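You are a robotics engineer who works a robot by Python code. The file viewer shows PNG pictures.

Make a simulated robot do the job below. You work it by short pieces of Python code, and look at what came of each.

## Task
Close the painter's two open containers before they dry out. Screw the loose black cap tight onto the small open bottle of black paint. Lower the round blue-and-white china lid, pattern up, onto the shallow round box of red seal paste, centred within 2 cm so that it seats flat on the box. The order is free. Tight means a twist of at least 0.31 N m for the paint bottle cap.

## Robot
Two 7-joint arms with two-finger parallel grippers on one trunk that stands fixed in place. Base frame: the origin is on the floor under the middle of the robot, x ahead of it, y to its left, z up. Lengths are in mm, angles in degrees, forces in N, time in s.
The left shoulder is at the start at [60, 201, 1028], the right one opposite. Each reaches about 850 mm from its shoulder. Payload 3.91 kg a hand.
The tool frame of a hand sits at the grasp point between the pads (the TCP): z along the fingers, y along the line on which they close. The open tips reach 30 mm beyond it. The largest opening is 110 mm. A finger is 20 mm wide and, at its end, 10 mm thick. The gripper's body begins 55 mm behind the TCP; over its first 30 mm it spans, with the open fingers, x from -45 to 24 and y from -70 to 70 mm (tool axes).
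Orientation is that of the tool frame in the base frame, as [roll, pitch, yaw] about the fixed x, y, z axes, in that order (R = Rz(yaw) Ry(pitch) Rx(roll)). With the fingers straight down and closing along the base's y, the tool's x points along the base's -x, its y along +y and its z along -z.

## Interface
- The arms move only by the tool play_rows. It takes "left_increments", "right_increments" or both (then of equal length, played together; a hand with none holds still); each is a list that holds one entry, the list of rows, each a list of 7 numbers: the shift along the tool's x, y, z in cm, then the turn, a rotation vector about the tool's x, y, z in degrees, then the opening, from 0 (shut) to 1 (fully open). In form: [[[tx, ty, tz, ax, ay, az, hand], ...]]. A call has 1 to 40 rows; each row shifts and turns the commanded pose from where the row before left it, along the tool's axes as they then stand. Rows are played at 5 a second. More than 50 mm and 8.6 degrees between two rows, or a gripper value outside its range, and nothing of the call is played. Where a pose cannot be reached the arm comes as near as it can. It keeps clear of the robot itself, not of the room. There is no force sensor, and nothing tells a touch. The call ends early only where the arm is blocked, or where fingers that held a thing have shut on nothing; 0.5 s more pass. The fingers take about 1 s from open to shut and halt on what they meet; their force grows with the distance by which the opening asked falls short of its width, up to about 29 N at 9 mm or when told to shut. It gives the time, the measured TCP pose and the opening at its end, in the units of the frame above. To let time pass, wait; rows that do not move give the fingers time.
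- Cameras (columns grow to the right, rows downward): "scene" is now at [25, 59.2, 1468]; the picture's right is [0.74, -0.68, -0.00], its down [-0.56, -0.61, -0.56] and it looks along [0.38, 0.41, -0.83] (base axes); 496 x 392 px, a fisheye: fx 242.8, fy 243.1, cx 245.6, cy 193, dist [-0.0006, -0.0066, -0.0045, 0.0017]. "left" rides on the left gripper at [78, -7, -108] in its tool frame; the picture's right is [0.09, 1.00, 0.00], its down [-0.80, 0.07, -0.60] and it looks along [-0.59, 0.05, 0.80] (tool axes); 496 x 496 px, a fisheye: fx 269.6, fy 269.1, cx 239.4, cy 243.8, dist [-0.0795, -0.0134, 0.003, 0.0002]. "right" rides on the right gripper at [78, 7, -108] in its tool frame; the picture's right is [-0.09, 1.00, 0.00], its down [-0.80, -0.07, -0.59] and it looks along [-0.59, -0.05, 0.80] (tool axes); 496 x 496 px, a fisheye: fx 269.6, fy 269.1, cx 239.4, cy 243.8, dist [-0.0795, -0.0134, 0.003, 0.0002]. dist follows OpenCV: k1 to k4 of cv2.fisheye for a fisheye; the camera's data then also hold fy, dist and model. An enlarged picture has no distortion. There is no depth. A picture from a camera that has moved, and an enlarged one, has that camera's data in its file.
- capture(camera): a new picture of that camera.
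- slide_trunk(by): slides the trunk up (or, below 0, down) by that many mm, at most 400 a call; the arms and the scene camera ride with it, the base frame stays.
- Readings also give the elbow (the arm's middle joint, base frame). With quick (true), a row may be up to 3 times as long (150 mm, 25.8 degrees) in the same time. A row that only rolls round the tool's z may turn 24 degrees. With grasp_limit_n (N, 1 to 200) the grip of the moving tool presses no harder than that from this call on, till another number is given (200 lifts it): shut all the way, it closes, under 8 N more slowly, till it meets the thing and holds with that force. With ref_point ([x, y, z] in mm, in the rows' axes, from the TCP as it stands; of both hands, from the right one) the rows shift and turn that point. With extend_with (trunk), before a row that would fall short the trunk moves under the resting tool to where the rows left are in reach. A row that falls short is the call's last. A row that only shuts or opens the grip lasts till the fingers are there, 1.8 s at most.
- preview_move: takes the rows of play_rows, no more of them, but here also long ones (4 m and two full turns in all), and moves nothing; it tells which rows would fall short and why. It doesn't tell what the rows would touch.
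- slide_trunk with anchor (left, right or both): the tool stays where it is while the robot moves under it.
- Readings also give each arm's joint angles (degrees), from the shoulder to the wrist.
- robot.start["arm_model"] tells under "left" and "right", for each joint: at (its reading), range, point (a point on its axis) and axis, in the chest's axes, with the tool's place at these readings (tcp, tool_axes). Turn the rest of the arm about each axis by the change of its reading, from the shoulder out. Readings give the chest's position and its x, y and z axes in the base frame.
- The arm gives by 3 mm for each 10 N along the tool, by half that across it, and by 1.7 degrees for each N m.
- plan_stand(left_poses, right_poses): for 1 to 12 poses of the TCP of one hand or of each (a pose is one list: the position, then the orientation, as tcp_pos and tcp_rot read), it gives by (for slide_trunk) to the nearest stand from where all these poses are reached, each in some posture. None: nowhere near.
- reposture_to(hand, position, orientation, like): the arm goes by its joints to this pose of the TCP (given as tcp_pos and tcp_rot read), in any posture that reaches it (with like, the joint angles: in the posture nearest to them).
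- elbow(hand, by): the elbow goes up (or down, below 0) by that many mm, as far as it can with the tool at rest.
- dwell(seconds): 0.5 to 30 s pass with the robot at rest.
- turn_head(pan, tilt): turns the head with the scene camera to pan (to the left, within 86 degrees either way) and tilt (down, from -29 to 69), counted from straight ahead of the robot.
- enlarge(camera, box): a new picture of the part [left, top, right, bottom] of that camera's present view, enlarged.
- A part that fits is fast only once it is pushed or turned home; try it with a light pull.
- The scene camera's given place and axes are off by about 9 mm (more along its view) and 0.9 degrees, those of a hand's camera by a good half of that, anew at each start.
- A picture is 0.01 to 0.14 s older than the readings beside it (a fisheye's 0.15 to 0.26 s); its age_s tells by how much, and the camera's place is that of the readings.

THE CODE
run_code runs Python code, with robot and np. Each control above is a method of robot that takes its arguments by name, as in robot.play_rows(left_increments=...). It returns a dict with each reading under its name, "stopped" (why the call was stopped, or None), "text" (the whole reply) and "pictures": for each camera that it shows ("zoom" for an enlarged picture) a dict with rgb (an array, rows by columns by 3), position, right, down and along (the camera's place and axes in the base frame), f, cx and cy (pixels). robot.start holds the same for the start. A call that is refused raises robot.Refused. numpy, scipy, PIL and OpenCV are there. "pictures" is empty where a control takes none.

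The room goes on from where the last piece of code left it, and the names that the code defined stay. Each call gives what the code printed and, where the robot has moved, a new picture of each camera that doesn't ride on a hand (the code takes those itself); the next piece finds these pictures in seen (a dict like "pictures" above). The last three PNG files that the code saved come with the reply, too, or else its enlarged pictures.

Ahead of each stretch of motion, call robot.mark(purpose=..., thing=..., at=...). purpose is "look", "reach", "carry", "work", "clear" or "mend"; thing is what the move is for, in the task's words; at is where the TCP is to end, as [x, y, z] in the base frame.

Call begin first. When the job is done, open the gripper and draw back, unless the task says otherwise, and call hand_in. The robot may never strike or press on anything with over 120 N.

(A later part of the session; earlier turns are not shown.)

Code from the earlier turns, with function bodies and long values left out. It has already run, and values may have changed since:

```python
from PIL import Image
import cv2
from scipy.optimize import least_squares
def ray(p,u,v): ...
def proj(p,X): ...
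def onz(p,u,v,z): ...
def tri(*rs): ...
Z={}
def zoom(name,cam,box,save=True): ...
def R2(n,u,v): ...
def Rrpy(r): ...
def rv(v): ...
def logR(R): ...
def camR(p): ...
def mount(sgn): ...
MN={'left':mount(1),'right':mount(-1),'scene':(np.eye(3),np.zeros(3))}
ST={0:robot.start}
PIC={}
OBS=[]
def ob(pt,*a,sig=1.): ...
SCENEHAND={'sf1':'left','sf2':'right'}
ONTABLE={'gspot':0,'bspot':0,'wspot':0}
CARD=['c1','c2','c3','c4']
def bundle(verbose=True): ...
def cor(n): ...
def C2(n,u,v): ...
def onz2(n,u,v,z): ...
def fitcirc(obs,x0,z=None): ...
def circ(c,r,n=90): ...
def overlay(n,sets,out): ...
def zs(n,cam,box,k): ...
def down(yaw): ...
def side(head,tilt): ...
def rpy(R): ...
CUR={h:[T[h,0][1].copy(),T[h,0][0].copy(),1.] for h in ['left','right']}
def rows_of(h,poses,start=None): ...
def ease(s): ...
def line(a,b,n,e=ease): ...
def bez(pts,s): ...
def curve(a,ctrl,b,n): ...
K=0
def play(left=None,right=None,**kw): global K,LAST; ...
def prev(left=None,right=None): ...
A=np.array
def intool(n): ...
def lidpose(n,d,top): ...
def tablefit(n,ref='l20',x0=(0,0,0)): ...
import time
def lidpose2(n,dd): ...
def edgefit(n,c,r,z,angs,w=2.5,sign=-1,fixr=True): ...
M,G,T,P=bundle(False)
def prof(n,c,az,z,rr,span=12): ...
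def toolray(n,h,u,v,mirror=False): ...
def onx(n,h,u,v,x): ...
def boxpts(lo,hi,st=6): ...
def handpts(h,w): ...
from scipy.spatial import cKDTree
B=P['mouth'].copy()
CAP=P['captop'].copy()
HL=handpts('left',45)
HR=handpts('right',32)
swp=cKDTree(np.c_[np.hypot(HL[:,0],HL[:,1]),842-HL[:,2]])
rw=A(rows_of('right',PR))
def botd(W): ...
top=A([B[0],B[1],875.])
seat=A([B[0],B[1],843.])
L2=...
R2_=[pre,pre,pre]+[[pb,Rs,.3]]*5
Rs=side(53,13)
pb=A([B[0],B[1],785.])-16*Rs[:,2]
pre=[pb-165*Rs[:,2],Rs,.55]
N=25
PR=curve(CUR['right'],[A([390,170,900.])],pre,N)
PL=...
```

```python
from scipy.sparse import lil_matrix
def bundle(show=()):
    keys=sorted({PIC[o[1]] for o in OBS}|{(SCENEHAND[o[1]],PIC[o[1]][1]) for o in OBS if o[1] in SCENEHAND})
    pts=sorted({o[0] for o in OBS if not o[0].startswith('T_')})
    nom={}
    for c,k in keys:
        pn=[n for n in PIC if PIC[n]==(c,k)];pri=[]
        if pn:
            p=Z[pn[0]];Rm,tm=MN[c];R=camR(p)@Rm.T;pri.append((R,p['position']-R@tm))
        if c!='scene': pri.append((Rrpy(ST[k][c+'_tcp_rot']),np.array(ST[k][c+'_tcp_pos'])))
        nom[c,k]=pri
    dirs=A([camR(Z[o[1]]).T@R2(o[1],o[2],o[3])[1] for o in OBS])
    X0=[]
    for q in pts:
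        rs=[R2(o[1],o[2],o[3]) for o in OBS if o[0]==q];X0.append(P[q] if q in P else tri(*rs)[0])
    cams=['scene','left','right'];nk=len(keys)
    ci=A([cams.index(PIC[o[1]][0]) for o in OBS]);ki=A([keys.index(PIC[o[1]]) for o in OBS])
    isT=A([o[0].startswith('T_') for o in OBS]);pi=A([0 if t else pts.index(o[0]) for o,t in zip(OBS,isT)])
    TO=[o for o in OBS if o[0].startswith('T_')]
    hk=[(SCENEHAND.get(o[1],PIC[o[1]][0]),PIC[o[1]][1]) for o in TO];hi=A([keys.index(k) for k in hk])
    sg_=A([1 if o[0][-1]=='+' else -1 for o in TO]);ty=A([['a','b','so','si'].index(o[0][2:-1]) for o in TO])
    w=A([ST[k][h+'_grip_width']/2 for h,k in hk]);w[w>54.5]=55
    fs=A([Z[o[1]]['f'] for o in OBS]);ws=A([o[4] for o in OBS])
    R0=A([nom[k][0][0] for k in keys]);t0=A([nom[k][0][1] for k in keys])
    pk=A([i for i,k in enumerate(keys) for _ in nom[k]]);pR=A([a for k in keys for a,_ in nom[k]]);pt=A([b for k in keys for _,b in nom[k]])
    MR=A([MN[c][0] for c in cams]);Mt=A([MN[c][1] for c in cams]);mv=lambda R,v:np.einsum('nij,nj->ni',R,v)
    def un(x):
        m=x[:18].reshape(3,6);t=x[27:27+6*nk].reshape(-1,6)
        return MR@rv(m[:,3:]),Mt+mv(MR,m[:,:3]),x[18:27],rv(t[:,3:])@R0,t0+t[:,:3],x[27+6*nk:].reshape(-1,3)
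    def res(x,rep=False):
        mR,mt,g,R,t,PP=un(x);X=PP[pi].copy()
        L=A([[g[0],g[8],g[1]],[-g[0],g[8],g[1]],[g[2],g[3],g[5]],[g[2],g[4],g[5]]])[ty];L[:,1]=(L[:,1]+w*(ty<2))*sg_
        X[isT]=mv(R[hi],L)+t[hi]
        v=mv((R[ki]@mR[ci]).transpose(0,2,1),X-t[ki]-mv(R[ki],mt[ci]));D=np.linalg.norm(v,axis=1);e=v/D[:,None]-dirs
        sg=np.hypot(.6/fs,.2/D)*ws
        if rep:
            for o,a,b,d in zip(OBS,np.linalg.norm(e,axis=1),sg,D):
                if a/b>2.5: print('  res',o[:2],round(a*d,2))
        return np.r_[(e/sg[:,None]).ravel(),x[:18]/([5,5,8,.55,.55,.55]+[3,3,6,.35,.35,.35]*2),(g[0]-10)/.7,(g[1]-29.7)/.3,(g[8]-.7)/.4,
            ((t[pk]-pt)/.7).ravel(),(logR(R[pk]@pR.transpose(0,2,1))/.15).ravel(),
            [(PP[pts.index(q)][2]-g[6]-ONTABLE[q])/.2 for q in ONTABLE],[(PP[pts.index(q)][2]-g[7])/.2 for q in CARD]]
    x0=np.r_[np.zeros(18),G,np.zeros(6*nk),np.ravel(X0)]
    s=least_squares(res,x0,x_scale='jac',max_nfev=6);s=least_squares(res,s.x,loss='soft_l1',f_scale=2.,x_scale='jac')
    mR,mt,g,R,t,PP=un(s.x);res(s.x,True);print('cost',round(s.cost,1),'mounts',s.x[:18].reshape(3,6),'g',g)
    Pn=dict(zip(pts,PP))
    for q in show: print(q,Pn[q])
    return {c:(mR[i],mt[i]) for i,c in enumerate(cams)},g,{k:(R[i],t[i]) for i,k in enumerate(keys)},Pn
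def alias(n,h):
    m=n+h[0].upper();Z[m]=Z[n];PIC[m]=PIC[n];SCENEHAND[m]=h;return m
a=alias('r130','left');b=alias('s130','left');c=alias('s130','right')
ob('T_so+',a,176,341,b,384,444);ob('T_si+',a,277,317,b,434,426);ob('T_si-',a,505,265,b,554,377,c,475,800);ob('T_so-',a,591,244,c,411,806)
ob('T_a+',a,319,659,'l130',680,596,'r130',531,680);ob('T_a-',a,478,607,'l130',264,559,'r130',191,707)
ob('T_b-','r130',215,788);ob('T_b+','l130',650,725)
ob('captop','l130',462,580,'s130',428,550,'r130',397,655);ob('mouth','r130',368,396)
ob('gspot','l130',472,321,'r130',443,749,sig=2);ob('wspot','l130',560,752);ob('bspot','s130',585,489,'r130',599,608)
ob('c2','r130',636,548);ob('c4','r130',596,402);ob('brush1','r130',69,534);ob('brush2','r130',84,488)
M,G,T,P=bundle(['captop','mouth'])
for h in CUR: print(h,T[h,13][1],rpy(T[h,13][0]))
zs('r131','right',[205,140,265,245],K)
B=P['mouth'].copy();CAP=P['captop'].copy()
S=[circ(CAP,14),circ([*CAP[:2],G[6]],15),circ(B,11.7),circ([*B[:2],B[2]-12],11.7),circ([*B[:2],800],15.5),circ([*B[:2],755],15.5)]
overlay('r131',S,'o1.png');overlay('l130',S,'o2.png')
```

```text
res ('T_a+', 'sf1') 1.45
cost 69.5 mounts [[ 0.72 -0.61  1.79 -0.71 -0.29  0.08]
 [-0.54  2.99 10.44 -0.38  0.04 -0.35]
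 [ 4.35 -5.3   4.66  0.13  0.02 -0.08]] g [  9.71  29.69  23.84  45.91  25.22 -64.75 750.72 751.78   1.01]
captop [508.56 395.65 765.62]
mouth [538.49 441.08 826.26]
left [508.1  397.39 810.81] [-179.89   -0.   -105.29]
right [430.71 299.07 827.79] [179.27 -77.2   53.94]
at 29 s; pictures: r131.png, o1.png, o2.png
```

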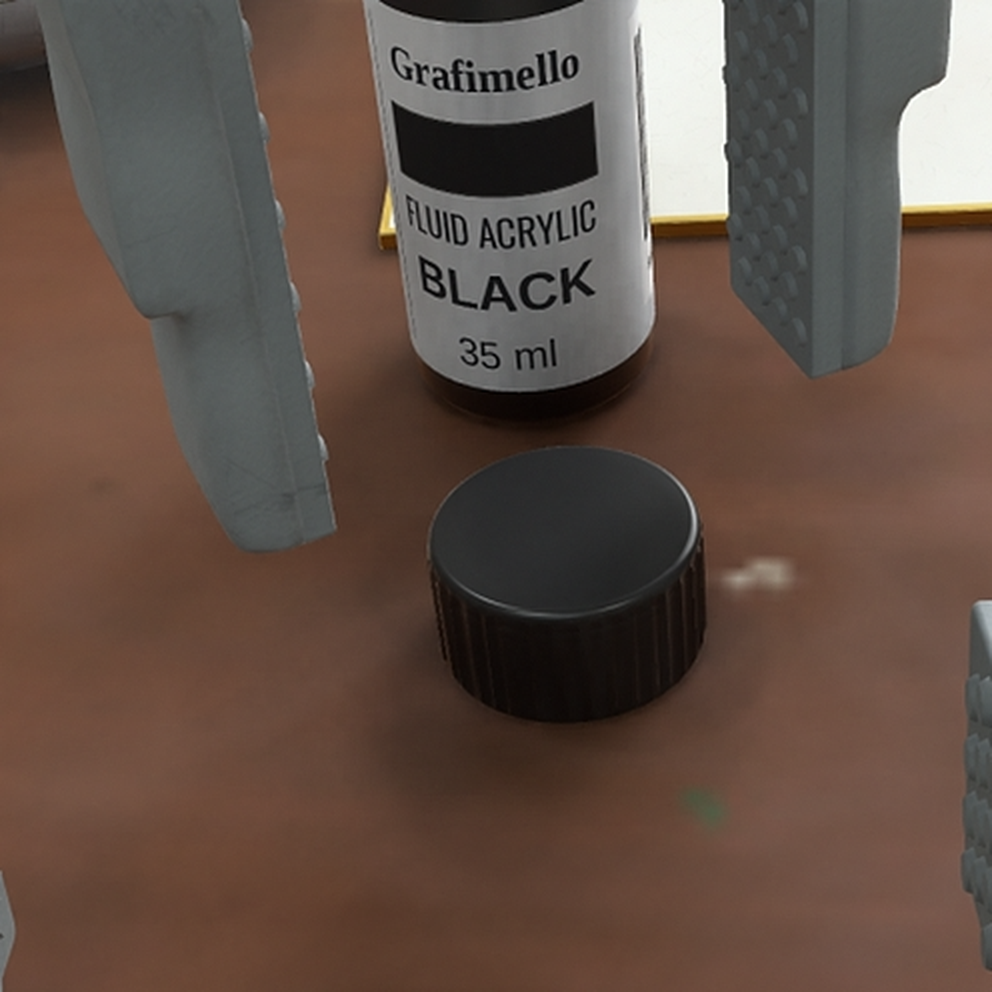

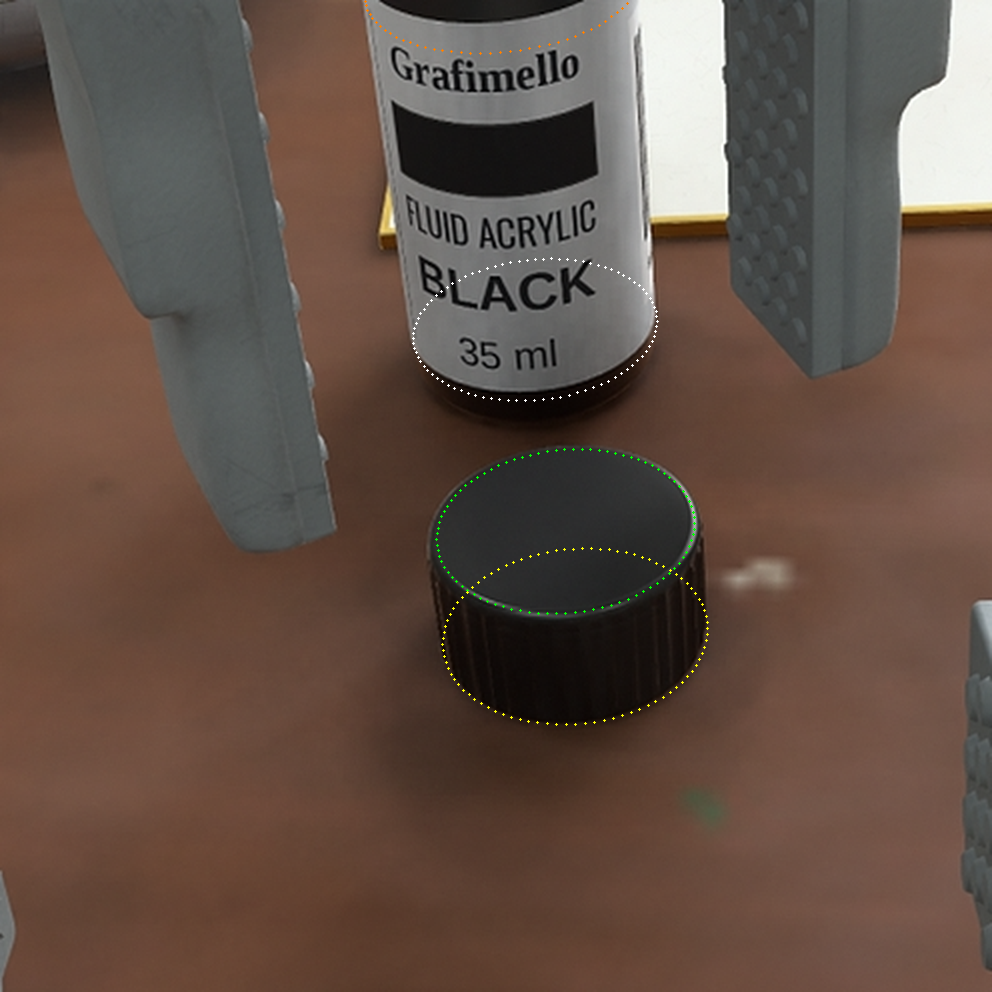

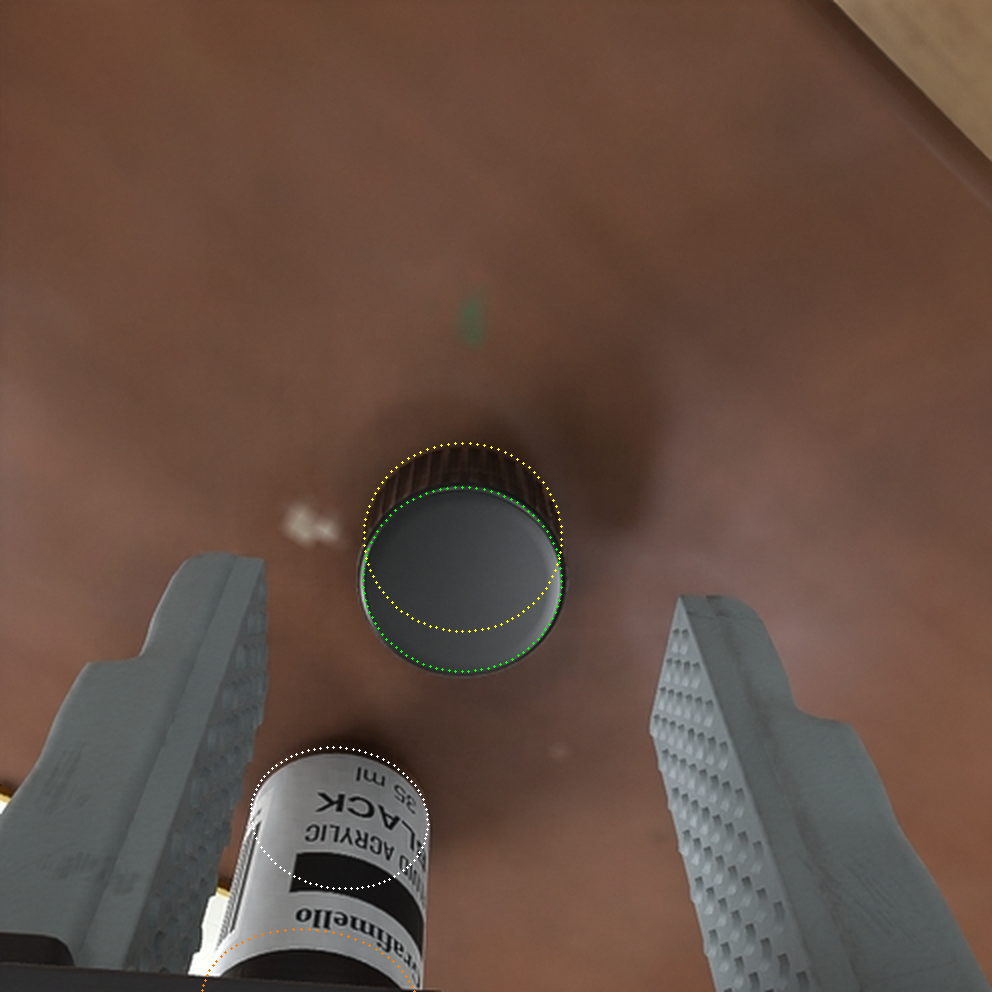

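```python
robot.mark(purpose='reach',thing='loose black cap',at=[508.5,395.8,783])
q=CUR['left'][0]+A([.3,-1.4,-27.5])
r=play(left=line(CUR['left'],[q,down(255),.37],4))
time.sleep(.6)
zs('l140','left',[150,90,340,280],K)
zs('r140','right',[150,60,370,300],K)
def ovtool(n,sets,out):
    im=np.array(Image.fromarray(Z[n]['rgb']).resize((992,992),Image.LANCZOS))
    cols=[(0,255,0),(255,255,0),(0,255,255),(255,0,255)]
    for i,S in enumerate(sets):
        for u,v in (proj(intool(n),S)+.5)*2-.5: cv2.circle(im,(int(round(u)),int(round(v))),1,cols[i%4],-1)
    Image.fromarray(im).save(out)
zs('l141','left',[200,150,290,240],K)
ovtool('l141',[circ([0,0,17.6],14),circ([0,0,32.3],14.8)],'l141.png')
```

```text
station 14 stopped None
time_s: 30.2
left_tcp_pos: [509.5, 395.7, 782.0]
left_tcp_rot: [179.9, -0.1, -104.8]
left_grip_width: 42.1
left_joint angles: [6.3, 50.5, -27.8, 82.5, 4.2, 42.3, 49.0]
left_elbow: [320.6, 302.9, 1216.3]
right_tcp_pos: [431.0, 299.6, 828.7]
right_tcp_rot: [179.2, -77.2, 54.0]
right_grip_width: 62.2
right_joint angles: [-1.9, 106.8, 55.9, 92.9, -9.6, -49.7, 94.9]
right_elbow: [383.4, -157.5, 936.0]
left joints allow a turn about the tool's z of: [260.0, -160.0]
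trunk travel left (down, up): [-472.0, 118.0]
chest position: [2.2, 1.1, 1027.2]
chest axes: [[1.0, 0.0, -0.0025], [0.0, 1.0, -0.0012], [0.0025, 0.0012, 1.0]]
head pan, tilt: [47.4, 55.8]
left err [ 1.08 -0.13  1.5 ] [-0.07  0.12  0.2 ]
right err [-1.17 -0.66  2.98] [ 0.05 -0.26  0.22]
at 30 s; pictures: scene, l140.png, r140.png, l141.png
```

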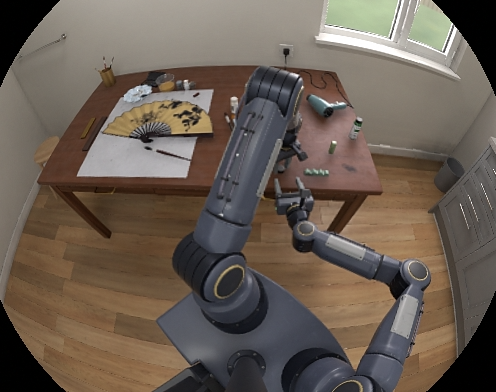

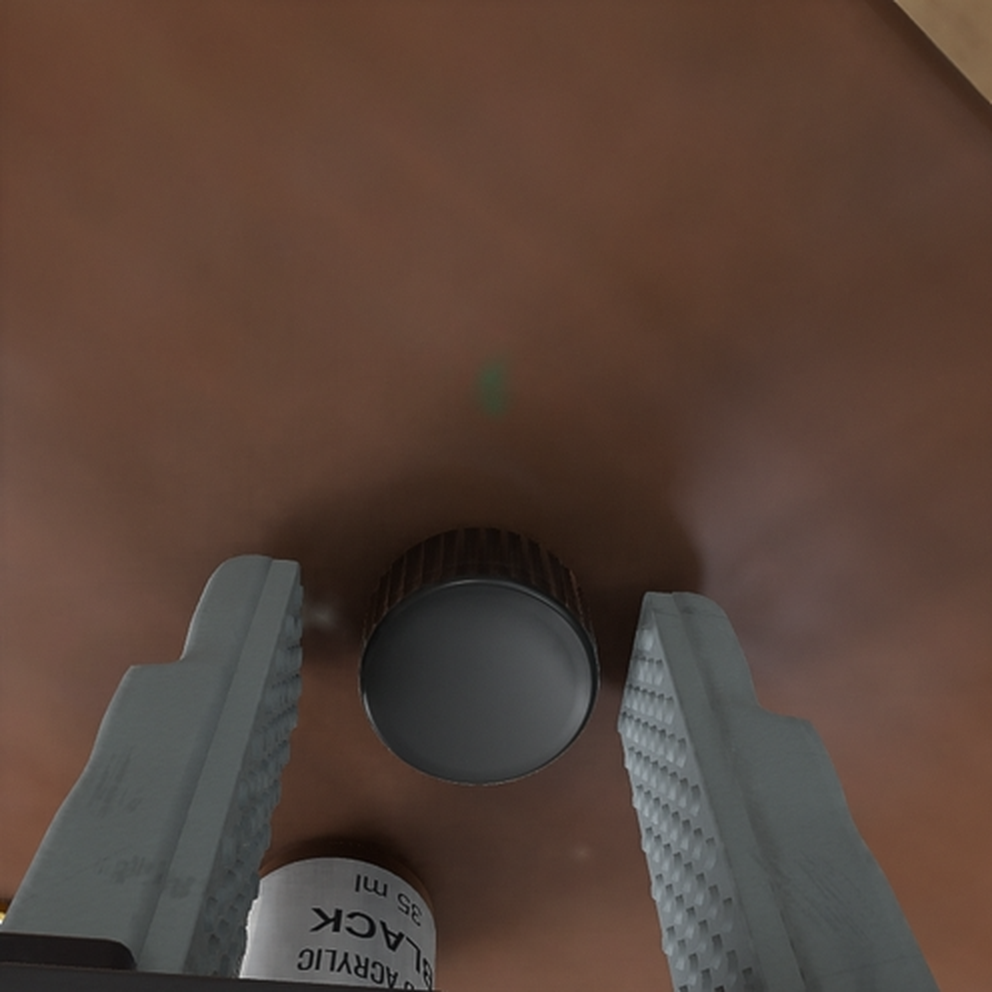

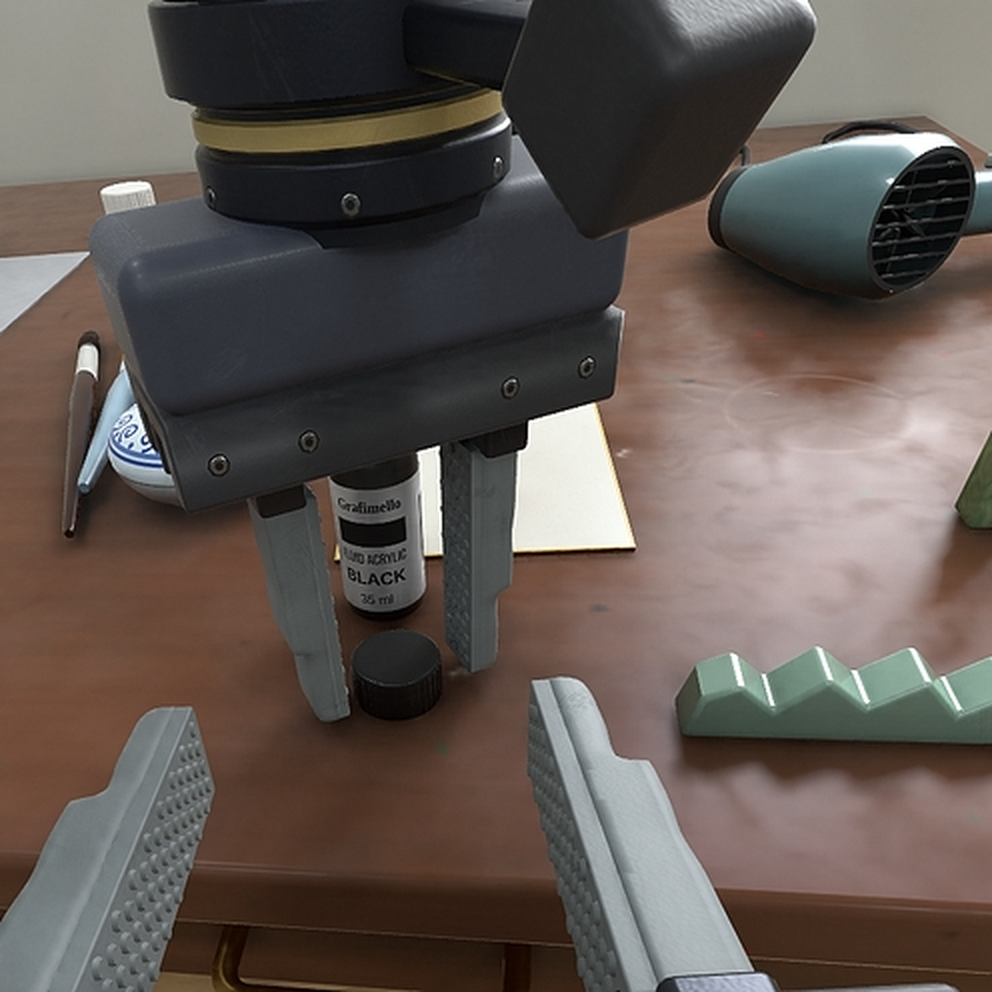

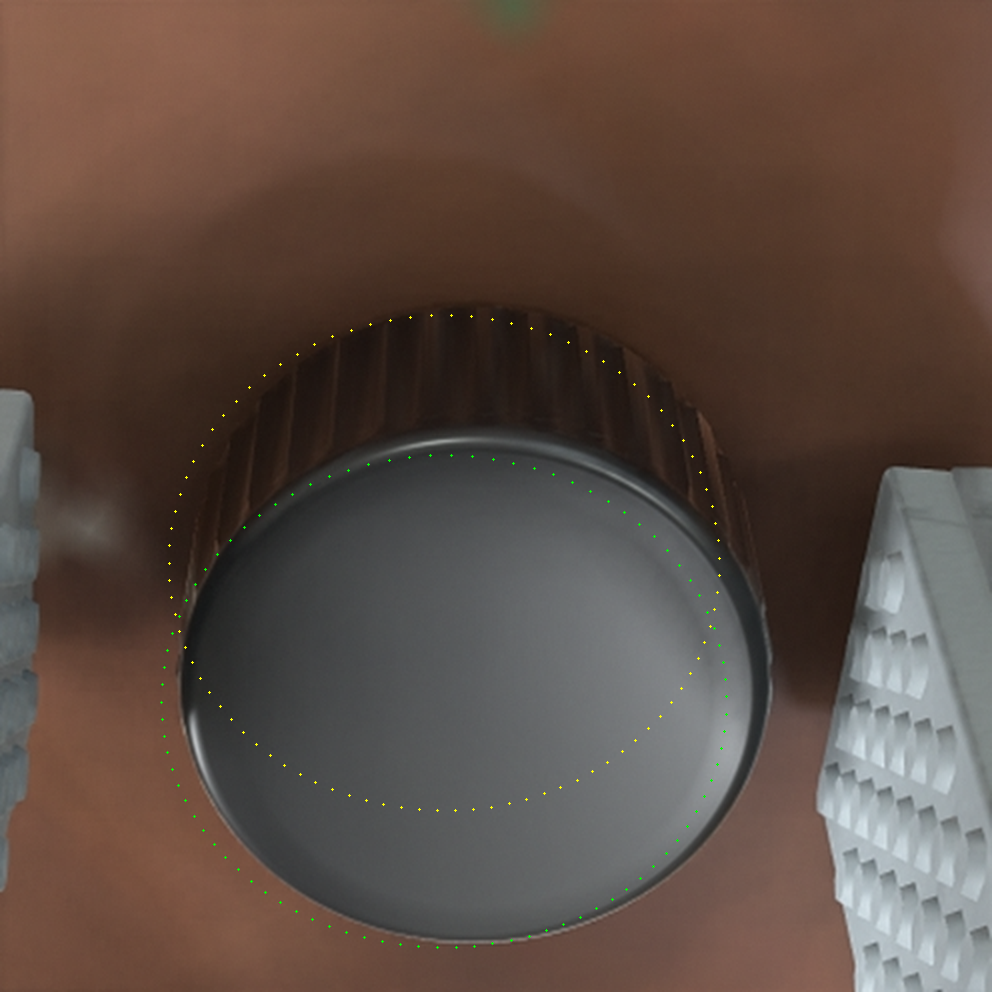

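```python
robot.mark(purpose='reach',thing='loose black cap',at=[508.5,395.8,783])
r=play(left=[[CUR['left'][0].copy(),down(255),0.]])
time.sleep(.6)
zs('l151','left',[200,150,290,240],K)
ovtool('l151',[circ([0,0,17.6],14),circ([0,0,32.3],14.8)],'l151.png')
zs('r150','right',[205,140,265,245],K)
N=20
PL=curve(CUR['left'],[A([506,393,880.]),A([510,399,890.])],[A([B[0]-.5,B[1]+.8,868.]),down(375),0.],14)
PL+= [PL[-1]]*(N-14)
pbc=A([B[0],B[1],785.])-16*Rs[:,2]+A([1.2,1.0,-1.5])
PR=[list(CUR['right'])]*8+line(CUR['right'],[pbc,Rs,.47],N-8)
for l,r_ in zip(PL,PR):
    WL=np.vstack([handpts('left',30),circ([0,0,32.5],15)])@l[1].T+l[0];WR=handpts('right',110*r_[2])@r_[1].T+r_[0]
    print(l[0],'bot',round(botd(WL)),round(botd(WR)),'hands',round(cKDTree(WL).query(WR)[0].min()),'Rmin',round(WR[:,2].min()))
print(np.abs(A(rows_of('left',PL))).max(0))
```

```text
station 15 stopped None
time_s: 31.4
left_tcp_pos: [509.7, 395.7, 782.0]
left_tcp_rot: [-179.9, 0.1, -104.8]
left_grip_width: 28.5
left_joint angles: [6.2, 50.5, -27.9, 82.7, 4.1, 41.8, 49.1]
left_elbow: [318.4, 301.7, 1219.7]
right_tcp_pos: [431.0, 299.6, 828.7]
right_tcp_rot: [179.2, -77.2, 54.0]
right_grip_width: 62.2
right_joint angles: [-1.9, 106.8, 55.9, 92.9, -9.6, -49.7, 94.9]
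right_elbow: [383.4, -157.5, 936.0]
left joints allow a turn about the tool's z of: [260.0, -160.0]
trunk travel left (down, up): [-472.0, 118.0]
chest position: [2.1, 1.1, 1027.2]
chest axes: [[1.0, 0.0, -0.0024], [0.0, 1.0, -0.0012], [0.0024, 0.0012, 1.0]]
head pan, tilt: [47.4, 55.8]
left err [ 1.28 -0.13  1.5 ] [ 0.07 -0.12  0.2 ]
right err [-1.17 -0.66  2.98] [ 0.05 -0.26  0.22]
[508.32 395.71 784.79] bot 13 132 hands 47 Rmin 794
[508.08 395.44 796.22] bot 22 132 hands 48 Rmin 794
[507.86 395.24 812.1 ] bot 18 132 hands 54 Rmin 794
[507.87 395.4  829.57] bot 13 132 hands 64 Rmin 794
[508.38 396.3  846.13] bot 13 132 hands 66 Rmin 794
[509.62 398.3  859.9 ] bot 9 132 hands 70 Rmin 794
[511.8  401.71 869.81] bot 14 132 hands 75 Rmin 794
[515.02 406.68 875.6 ] bot 19 132 hands 83 Rmin 794
[519.19 413.08 877.66] bot 19 129 hands 88 Rmin 793
[524.04 420.51 876.86] bot 18 120 hands 88 Rmin 791
[529.05 428.18 874.36] bot 15 107 hands 84 Rmin 788
[533.56 435.09 871.35] bot 12 91 hands 76 Rmin 784
[536.78 440.02 868.94] bot 10 73 hands 66 Rmin 780
[537.99 441.88 868.  ] bot 9 54 hands 52 Rmin 775
[537.99 441.88 868.  ] bot 9 36 hands 42 Rmin 770
[537.99 441.88 868.  ] bot 9 20 hands 40 Rmin 766
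[537.99 441.88 868.  ] bot 9 11 hands 38 Rmin 762
[537.99 441.88 868.  ] bot 9 10 hands 38 Rmin 758
[537.99 441.88 868.  ] bot 9 10 hands 38 Rmin 756
[537.99 441.88 868.  ] bot 9 9 hands 38 Rmin 756
[ 0.46  0.86  1.75  0.    0.   12.77  0.  ]
at 31 s; pictures: scene, l151.png, r150.png
```

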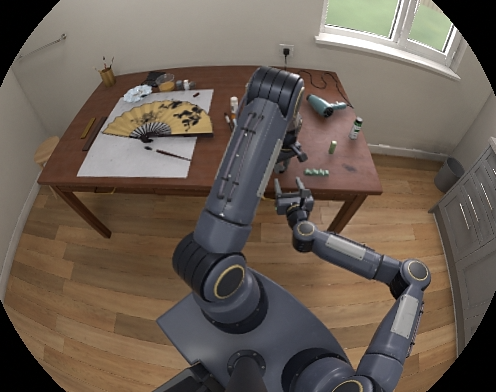

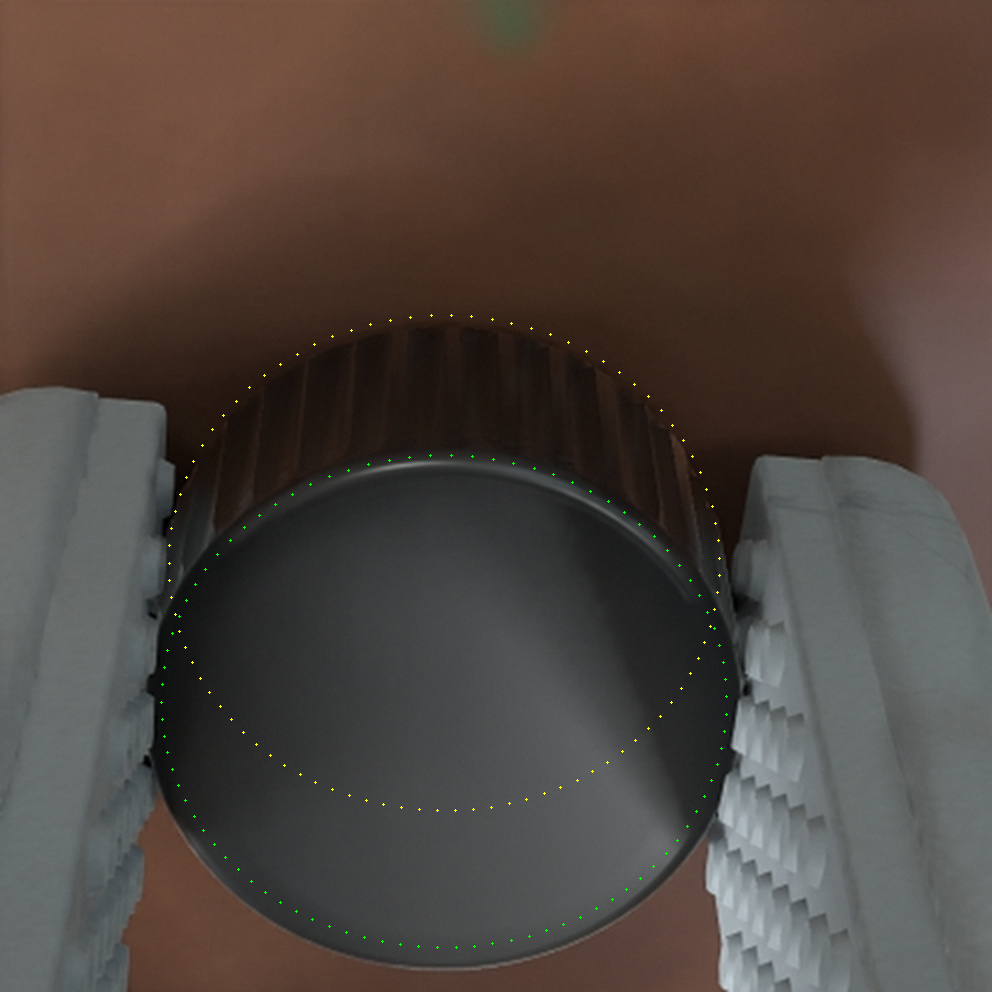

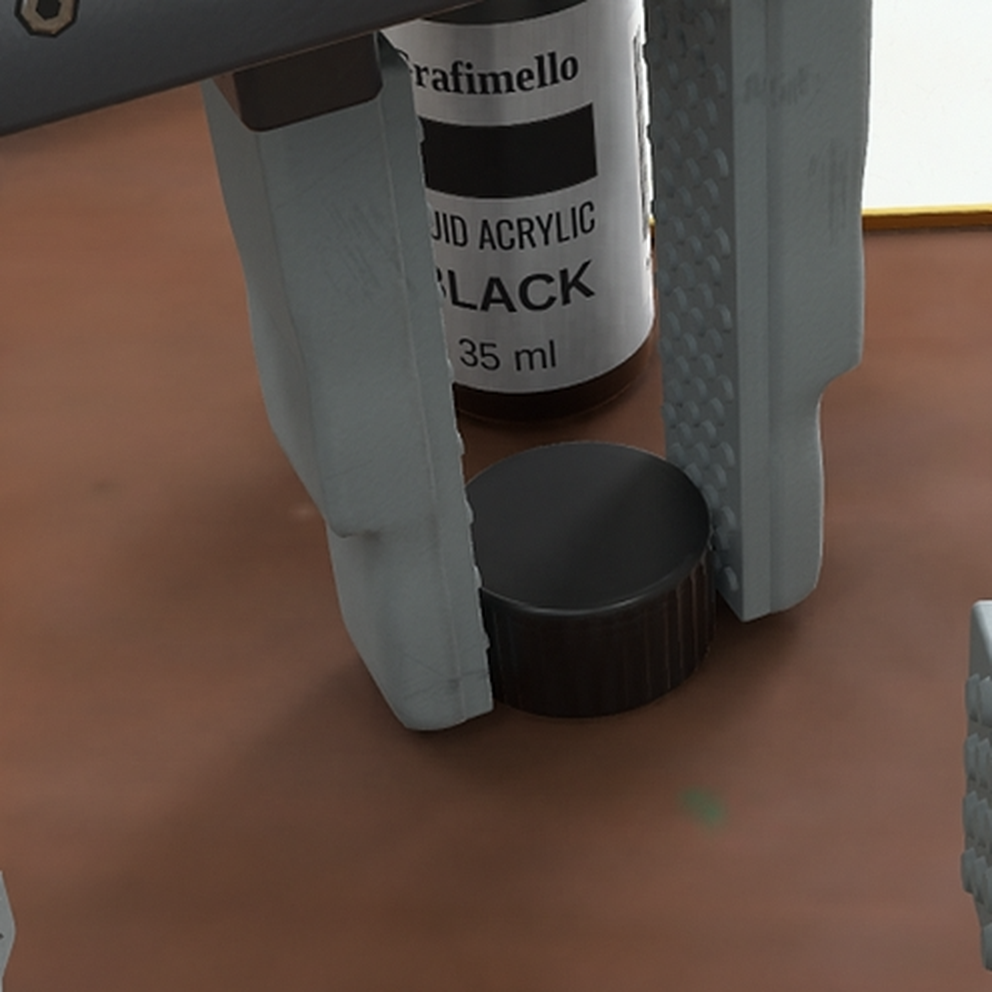

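```python
def trap(n,k=2):
    v=np.ones(n)
    for i in range(k): v[i]=v[-1-i]=(i+1)/(k+1)
    return np.cumsum(v)/v.sum()
N=20
PL=curve(CUR['left'],[A([504,389,885.]),A([508,396,892.])],[A([B[0]-.5,B[1]+.8,869.]),down(375),0.],17)
for l,s in zip(PL,trap(17)): l[1]=down(255+120*s)
PL+=[PL[-1]]*(N-17)
PR=[list(CUR['right'])]*8+line(CUR['right'],[pbc,Rs,.45],N-8)
print([round(botd(np.vstack([handpts('left',30),circ([0,0,32.5],15)])@l[1].T+l[0])) for l in PL])
pv=prev(PL,PR)
assert 'every row' in pv['text']
robot.mark(purpose='carry',thing='loose black cap',at=[538.5,441.1,848])
r=play(PL,PR)
time.sleep(.6)
zs('l160','left',[150,90,340,280],K)
zs('s160','scene',[235,115,335,215],K)
zs('r160','right',[130,40,350,280],K)
```

```text
[12, 21, 18, 15, 12, 14, 13, 16, 20, 22, 21, 20, 18, 15, 13, 11, 10, 10, 10, 10]
every row is in reach
station 16 stopped None
time_s: 35.9
left_tcp_pos: [539.7, 441.5, 871.3]
left_tcp_rot: [179.9, 0.1, 14.8]
left_grip_width: 28.5
left_joint angles: [-4.7, 55.1, -57.2, 69.0, 30.3, 63.3, 150.9]
left_elbow: [338.7, 246.9, 1217.9]
right_tcp_pos: [529.8, 427.6, 788.2]
right_tcp_rot: [179.4, -77.1, 53.6]
right_grip_width: 49.4
right_joint angles: [-29.5, 113.7, 52.9, 38.4, -13.3, -22.5, 116.7]
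right_elbow: [328.5, -13.3, 952.0]
left joints allow a turn about the tool's z of: [360.0, -30.0]
right joints allow a turn about the tool's z of: [70.0, -250.0]
trunk travel left (down, up): [-472.0, 118.0]
chest position: [2.7, 1.4, 1028.3]
chest axes: [[1.0, 0.0, -0.0025], [0.0, 1.0, -0.0016], [0.0025, 0.0016, 1.0]]
head pan, tilt: [47.4, 55.8]
left err [ 1.71 -0.38  2.3 ] [-0.12  0.07 -0.2 ]
right err [-0.51 -2.03  1.1 ] [-0.   -0.17  0.02]
at 36 s; pictures: scene, l160.png, s160.png, r160.png
```

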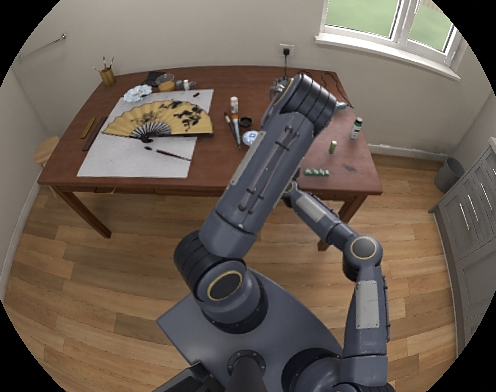

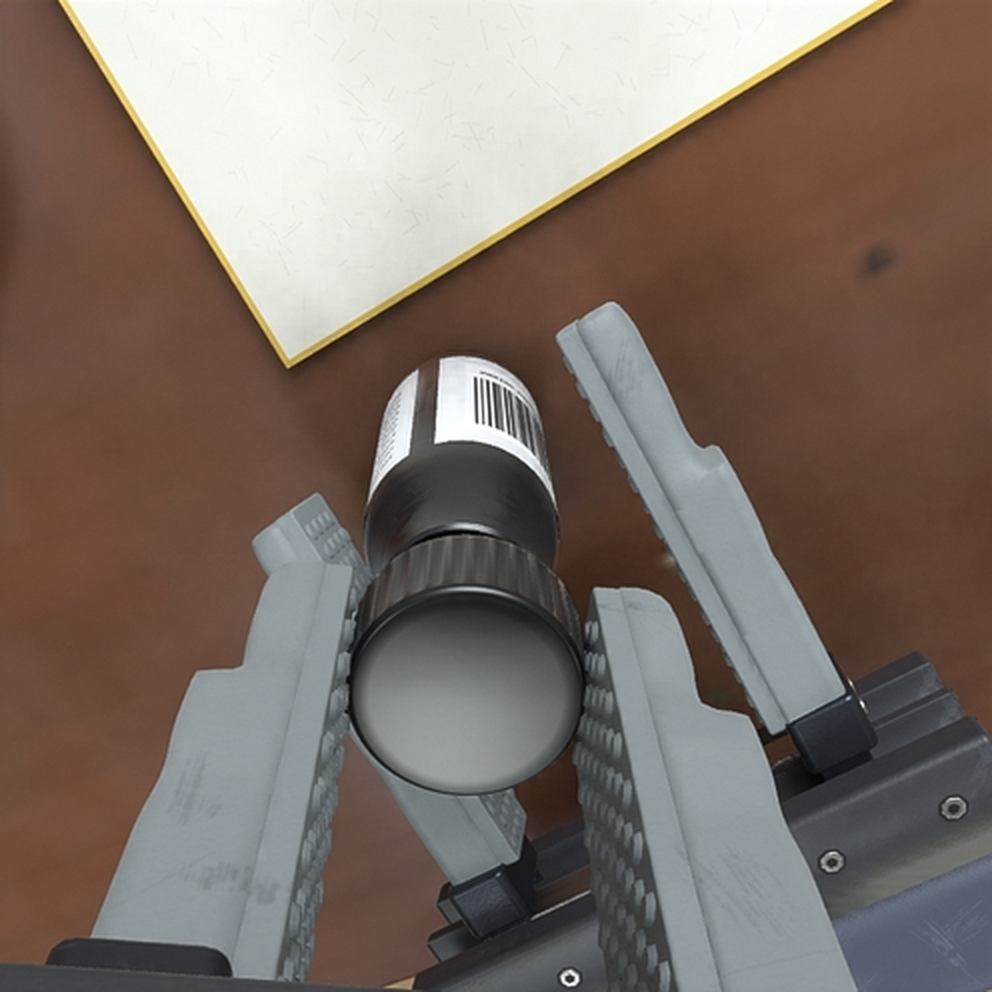

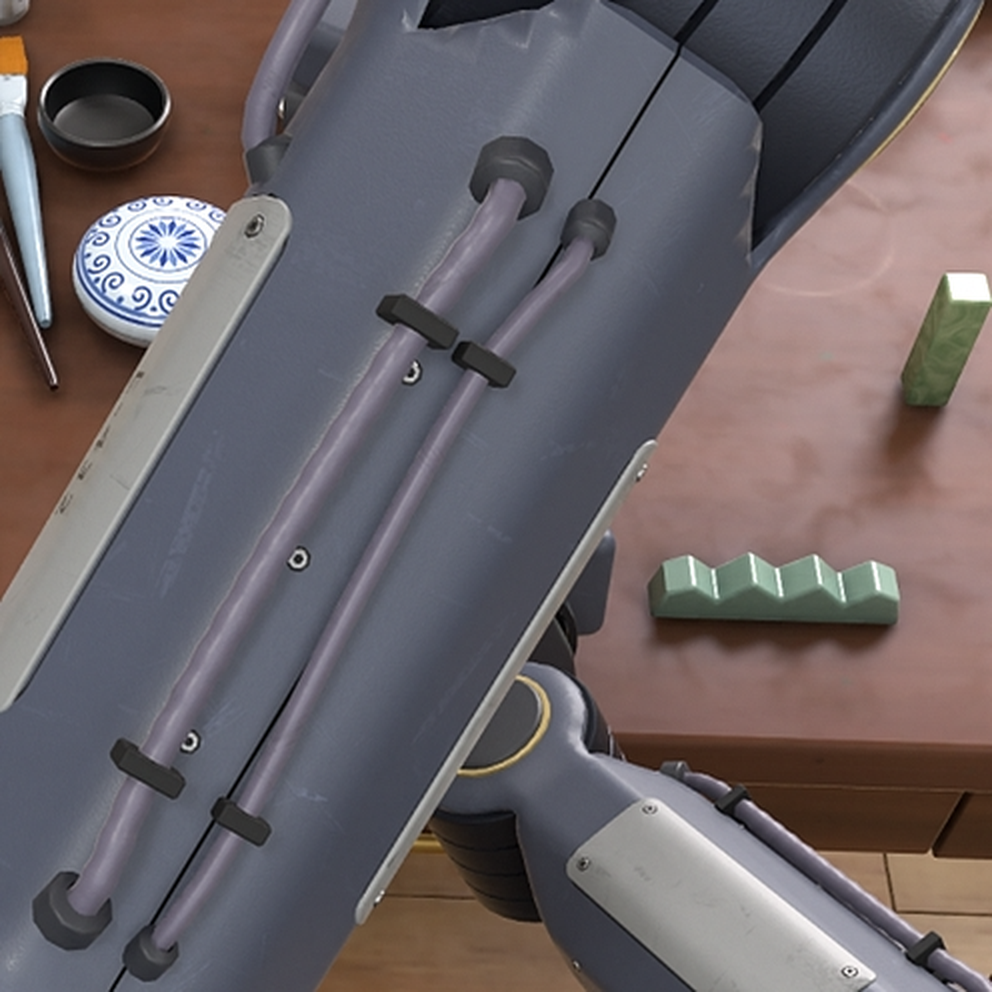

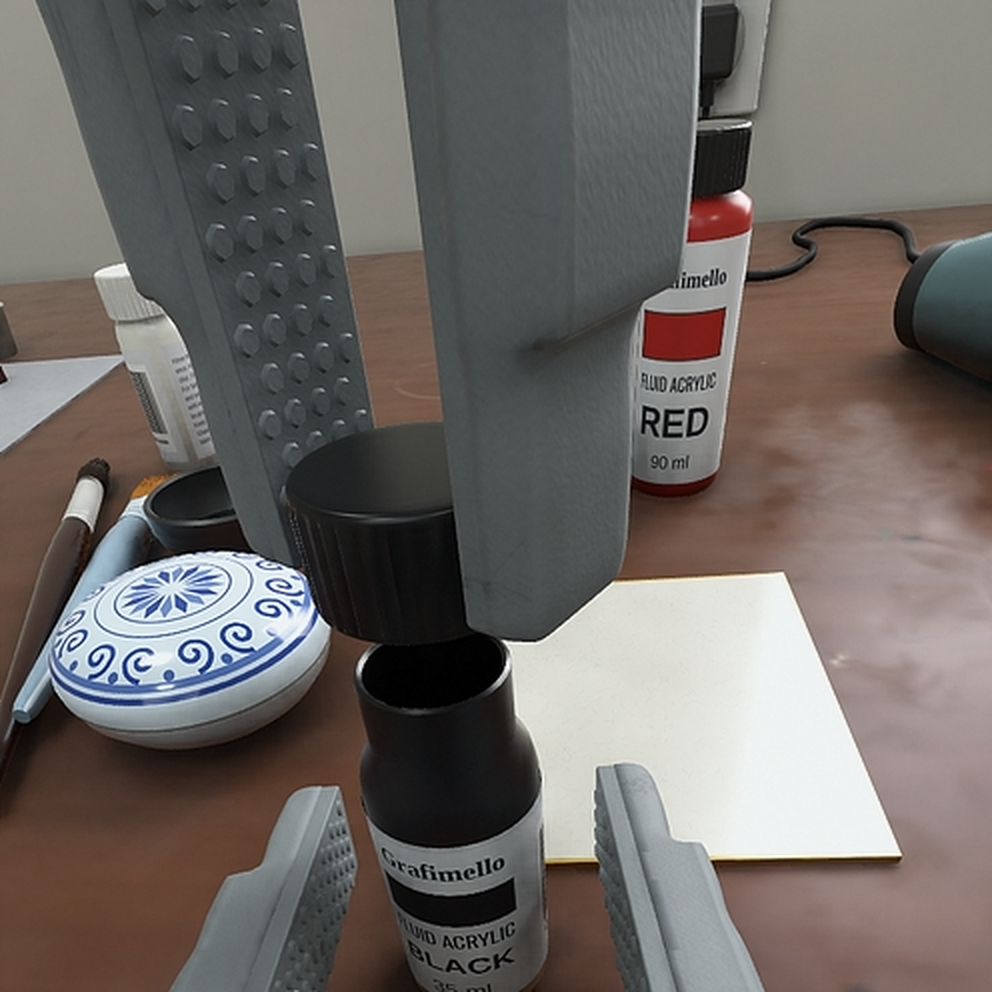

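```python
a=alias('l160','right');b=alias('r160','left')
ob('c1','l160',289,367);ob('bspot','l160',876,260);ob('T_so+',a,953,807);ob('T_si+',a,832,861);ob('T_si-',a,569,977)
ob('c2','r160',901,858);ob('c4','r160',783,572);ob('brush2','r160',22,716);ob('mouth','r160',433,669,sig=2)
ob('T_a-','r160',338,786,'l160',351,567);ob('T_b-','r160',357,862);ob('T_a+','r160',598,767,'l160',594,588);ob('T_b+',b,468,627)
M,G,T,P=bundle(['mouth'])
for h in CUR: print(h,T[h,16][1],rpy(T[h,16][0]))
B=P['mouth'].copy();R,t=T['right',16];print('bottle in right tool',R.T@(A([B[0],B[1],785])-t))
zs('r161','right',[185,125,275,265],K);zs('l161','left',[200,140,290,230],K)
R,t=T['left',16]
S=[circ([-.5,0,17.6],14)@R.T+t,circ([-.5,0,32.3],14.8)@R.T+t,circ(B,11.7),circ([*B[:2],B[2]-12],11.7),circ([*B[:2],803.5],15.6)]
overlay('r161',S,'r161.png');overlay('l161',S,'l161.png')
```

```text
res ('T_a+', 'sf1') 1.44
cost 77.8 mounts [[ 1.04 -0.43  1.87 -0.7  -0.31  0.08]
 [-0.52  2.99 10.5  -0.37  0.04 -0.34]
 [ 4.32 -5.35  4.71  0.1   0.03 -0.11]] g [  9.69  29.71  23.82  45.92  25.23 -64.7  750.29 751.92   1.02]
mouth [538.54 441.14 826.02]
left [539.53 440.95 871.12] [179.89   0.03  14.78]
right [529.84 427.67 788.2 ] [179.31 -77.01  53.6 ]
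bottle in right tool [ 0.48 -1.18 16.3 ]
at 36 s; pictures: r161.png, l161.png
```

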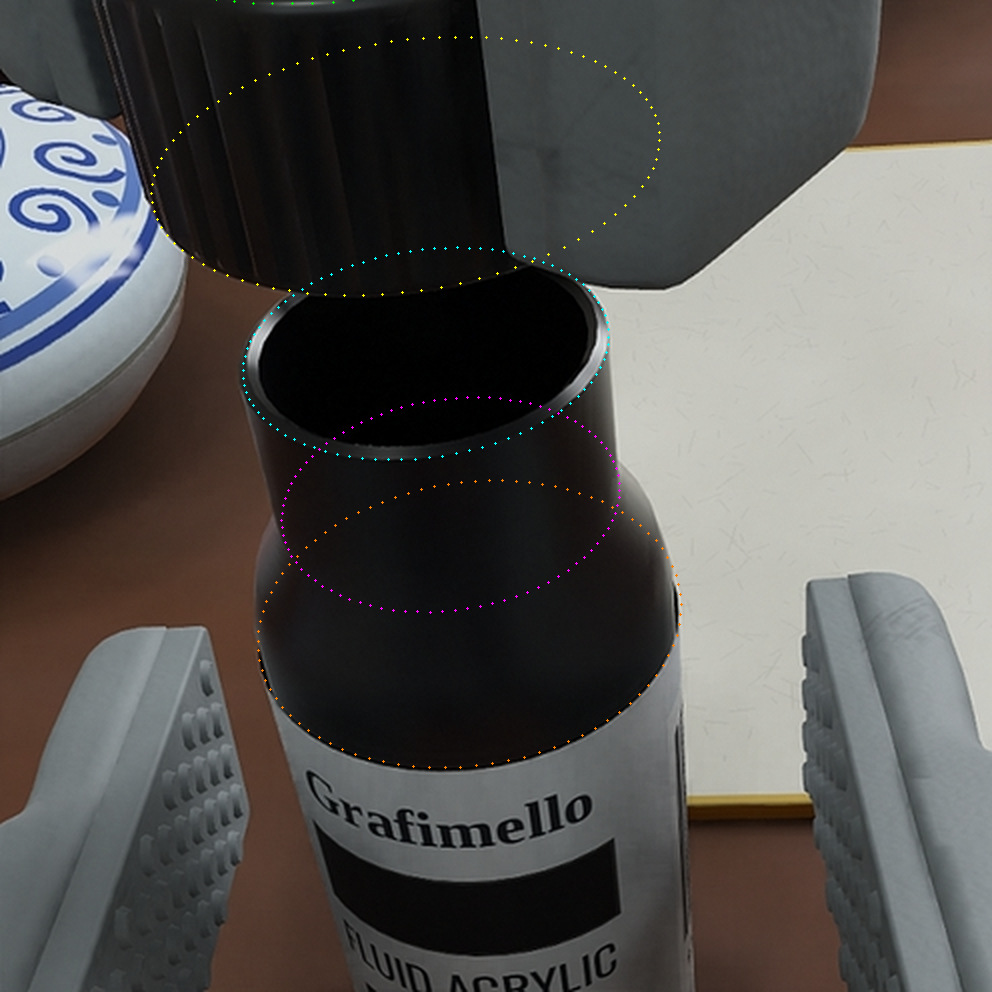

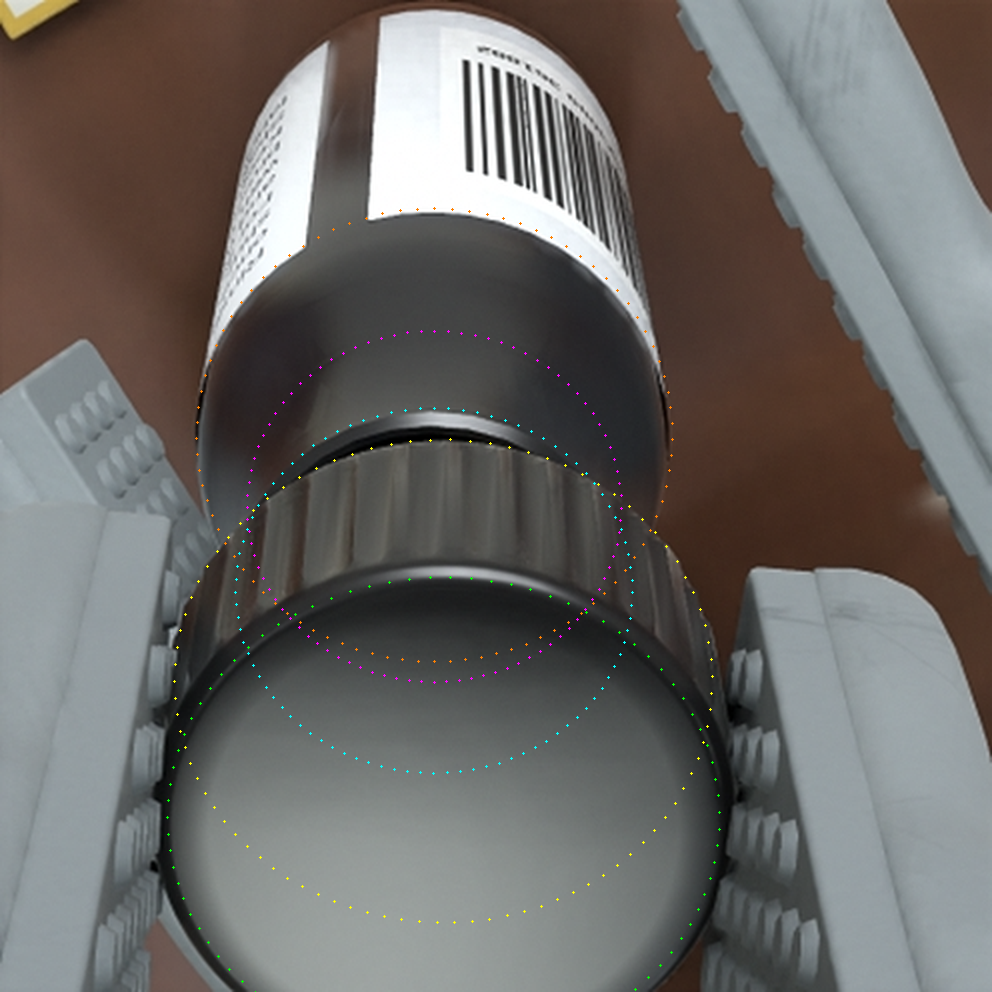

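```python
robot.mark(purpose='reach',thing='small open bottle of black paint',at=[529.2,428.2,788])
q=CUR['right'][0]-.7*Rs[:,1]
r=play(right=[[q,Rs,.37],[q,Rs,.30],[q,Rs,0.]])
time.sleep(.6)
zs('r170','right',[130,40,350,280],K);zs('r171','right',[185,125,275,265],K);zs('l170','left',[150,90,340,280],K)
Z['l171']=zoom('l171','left',[200,140,290,230],False);PIC['l171']=('left',K)
```

```text
station 17 stopped None
time_s: 37.5
left_tcp_pos: [539.7, 441.5, 871.4]
left_tcp_rot: [179.9, 0.1, 14.8]
left_grip_width: 28.5
left_joint angles: [-4.7, 55.1, -57.2, 69.0, 30.3, 63.3, 150.9]
left_elbow: [338.7, 246.9, 1217.9]
right_tcp_pos: [529.9, 427.9, 788.2]
right_tcp_rot: [179.6, -77.0, 53.1]
right_grip_width: 28.8
right_joint angles: [-29.7, 113.8, 53.1, 38.2, -13.5, -22.5, 116.8]
right_elbow: [329.5, -14.2, 954.7]
right joints allow a turn about the tool's z of: [70.0, -250.0]
trunk travel left (down, up): [-472.0, 118.0]
chest position: [2.7, 1.4, 1028.3]
chest axes: [[1.0, 0.0, -0.0026], [0.0, 1.0, -0.0017], [0.0026, 0.0017, 1.0]]
head pan, tilt: [47.4, 55.8]
left err [ 1.71 -0.38  2.4 ] [-0.12  0.07 -0.2 ]
right err [ 0.15 -2.15  1.1 ] [-0.05 -0.07 -0.29]
at 38 s; pictures: scene, r170.png, r171.png, l170.png
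```

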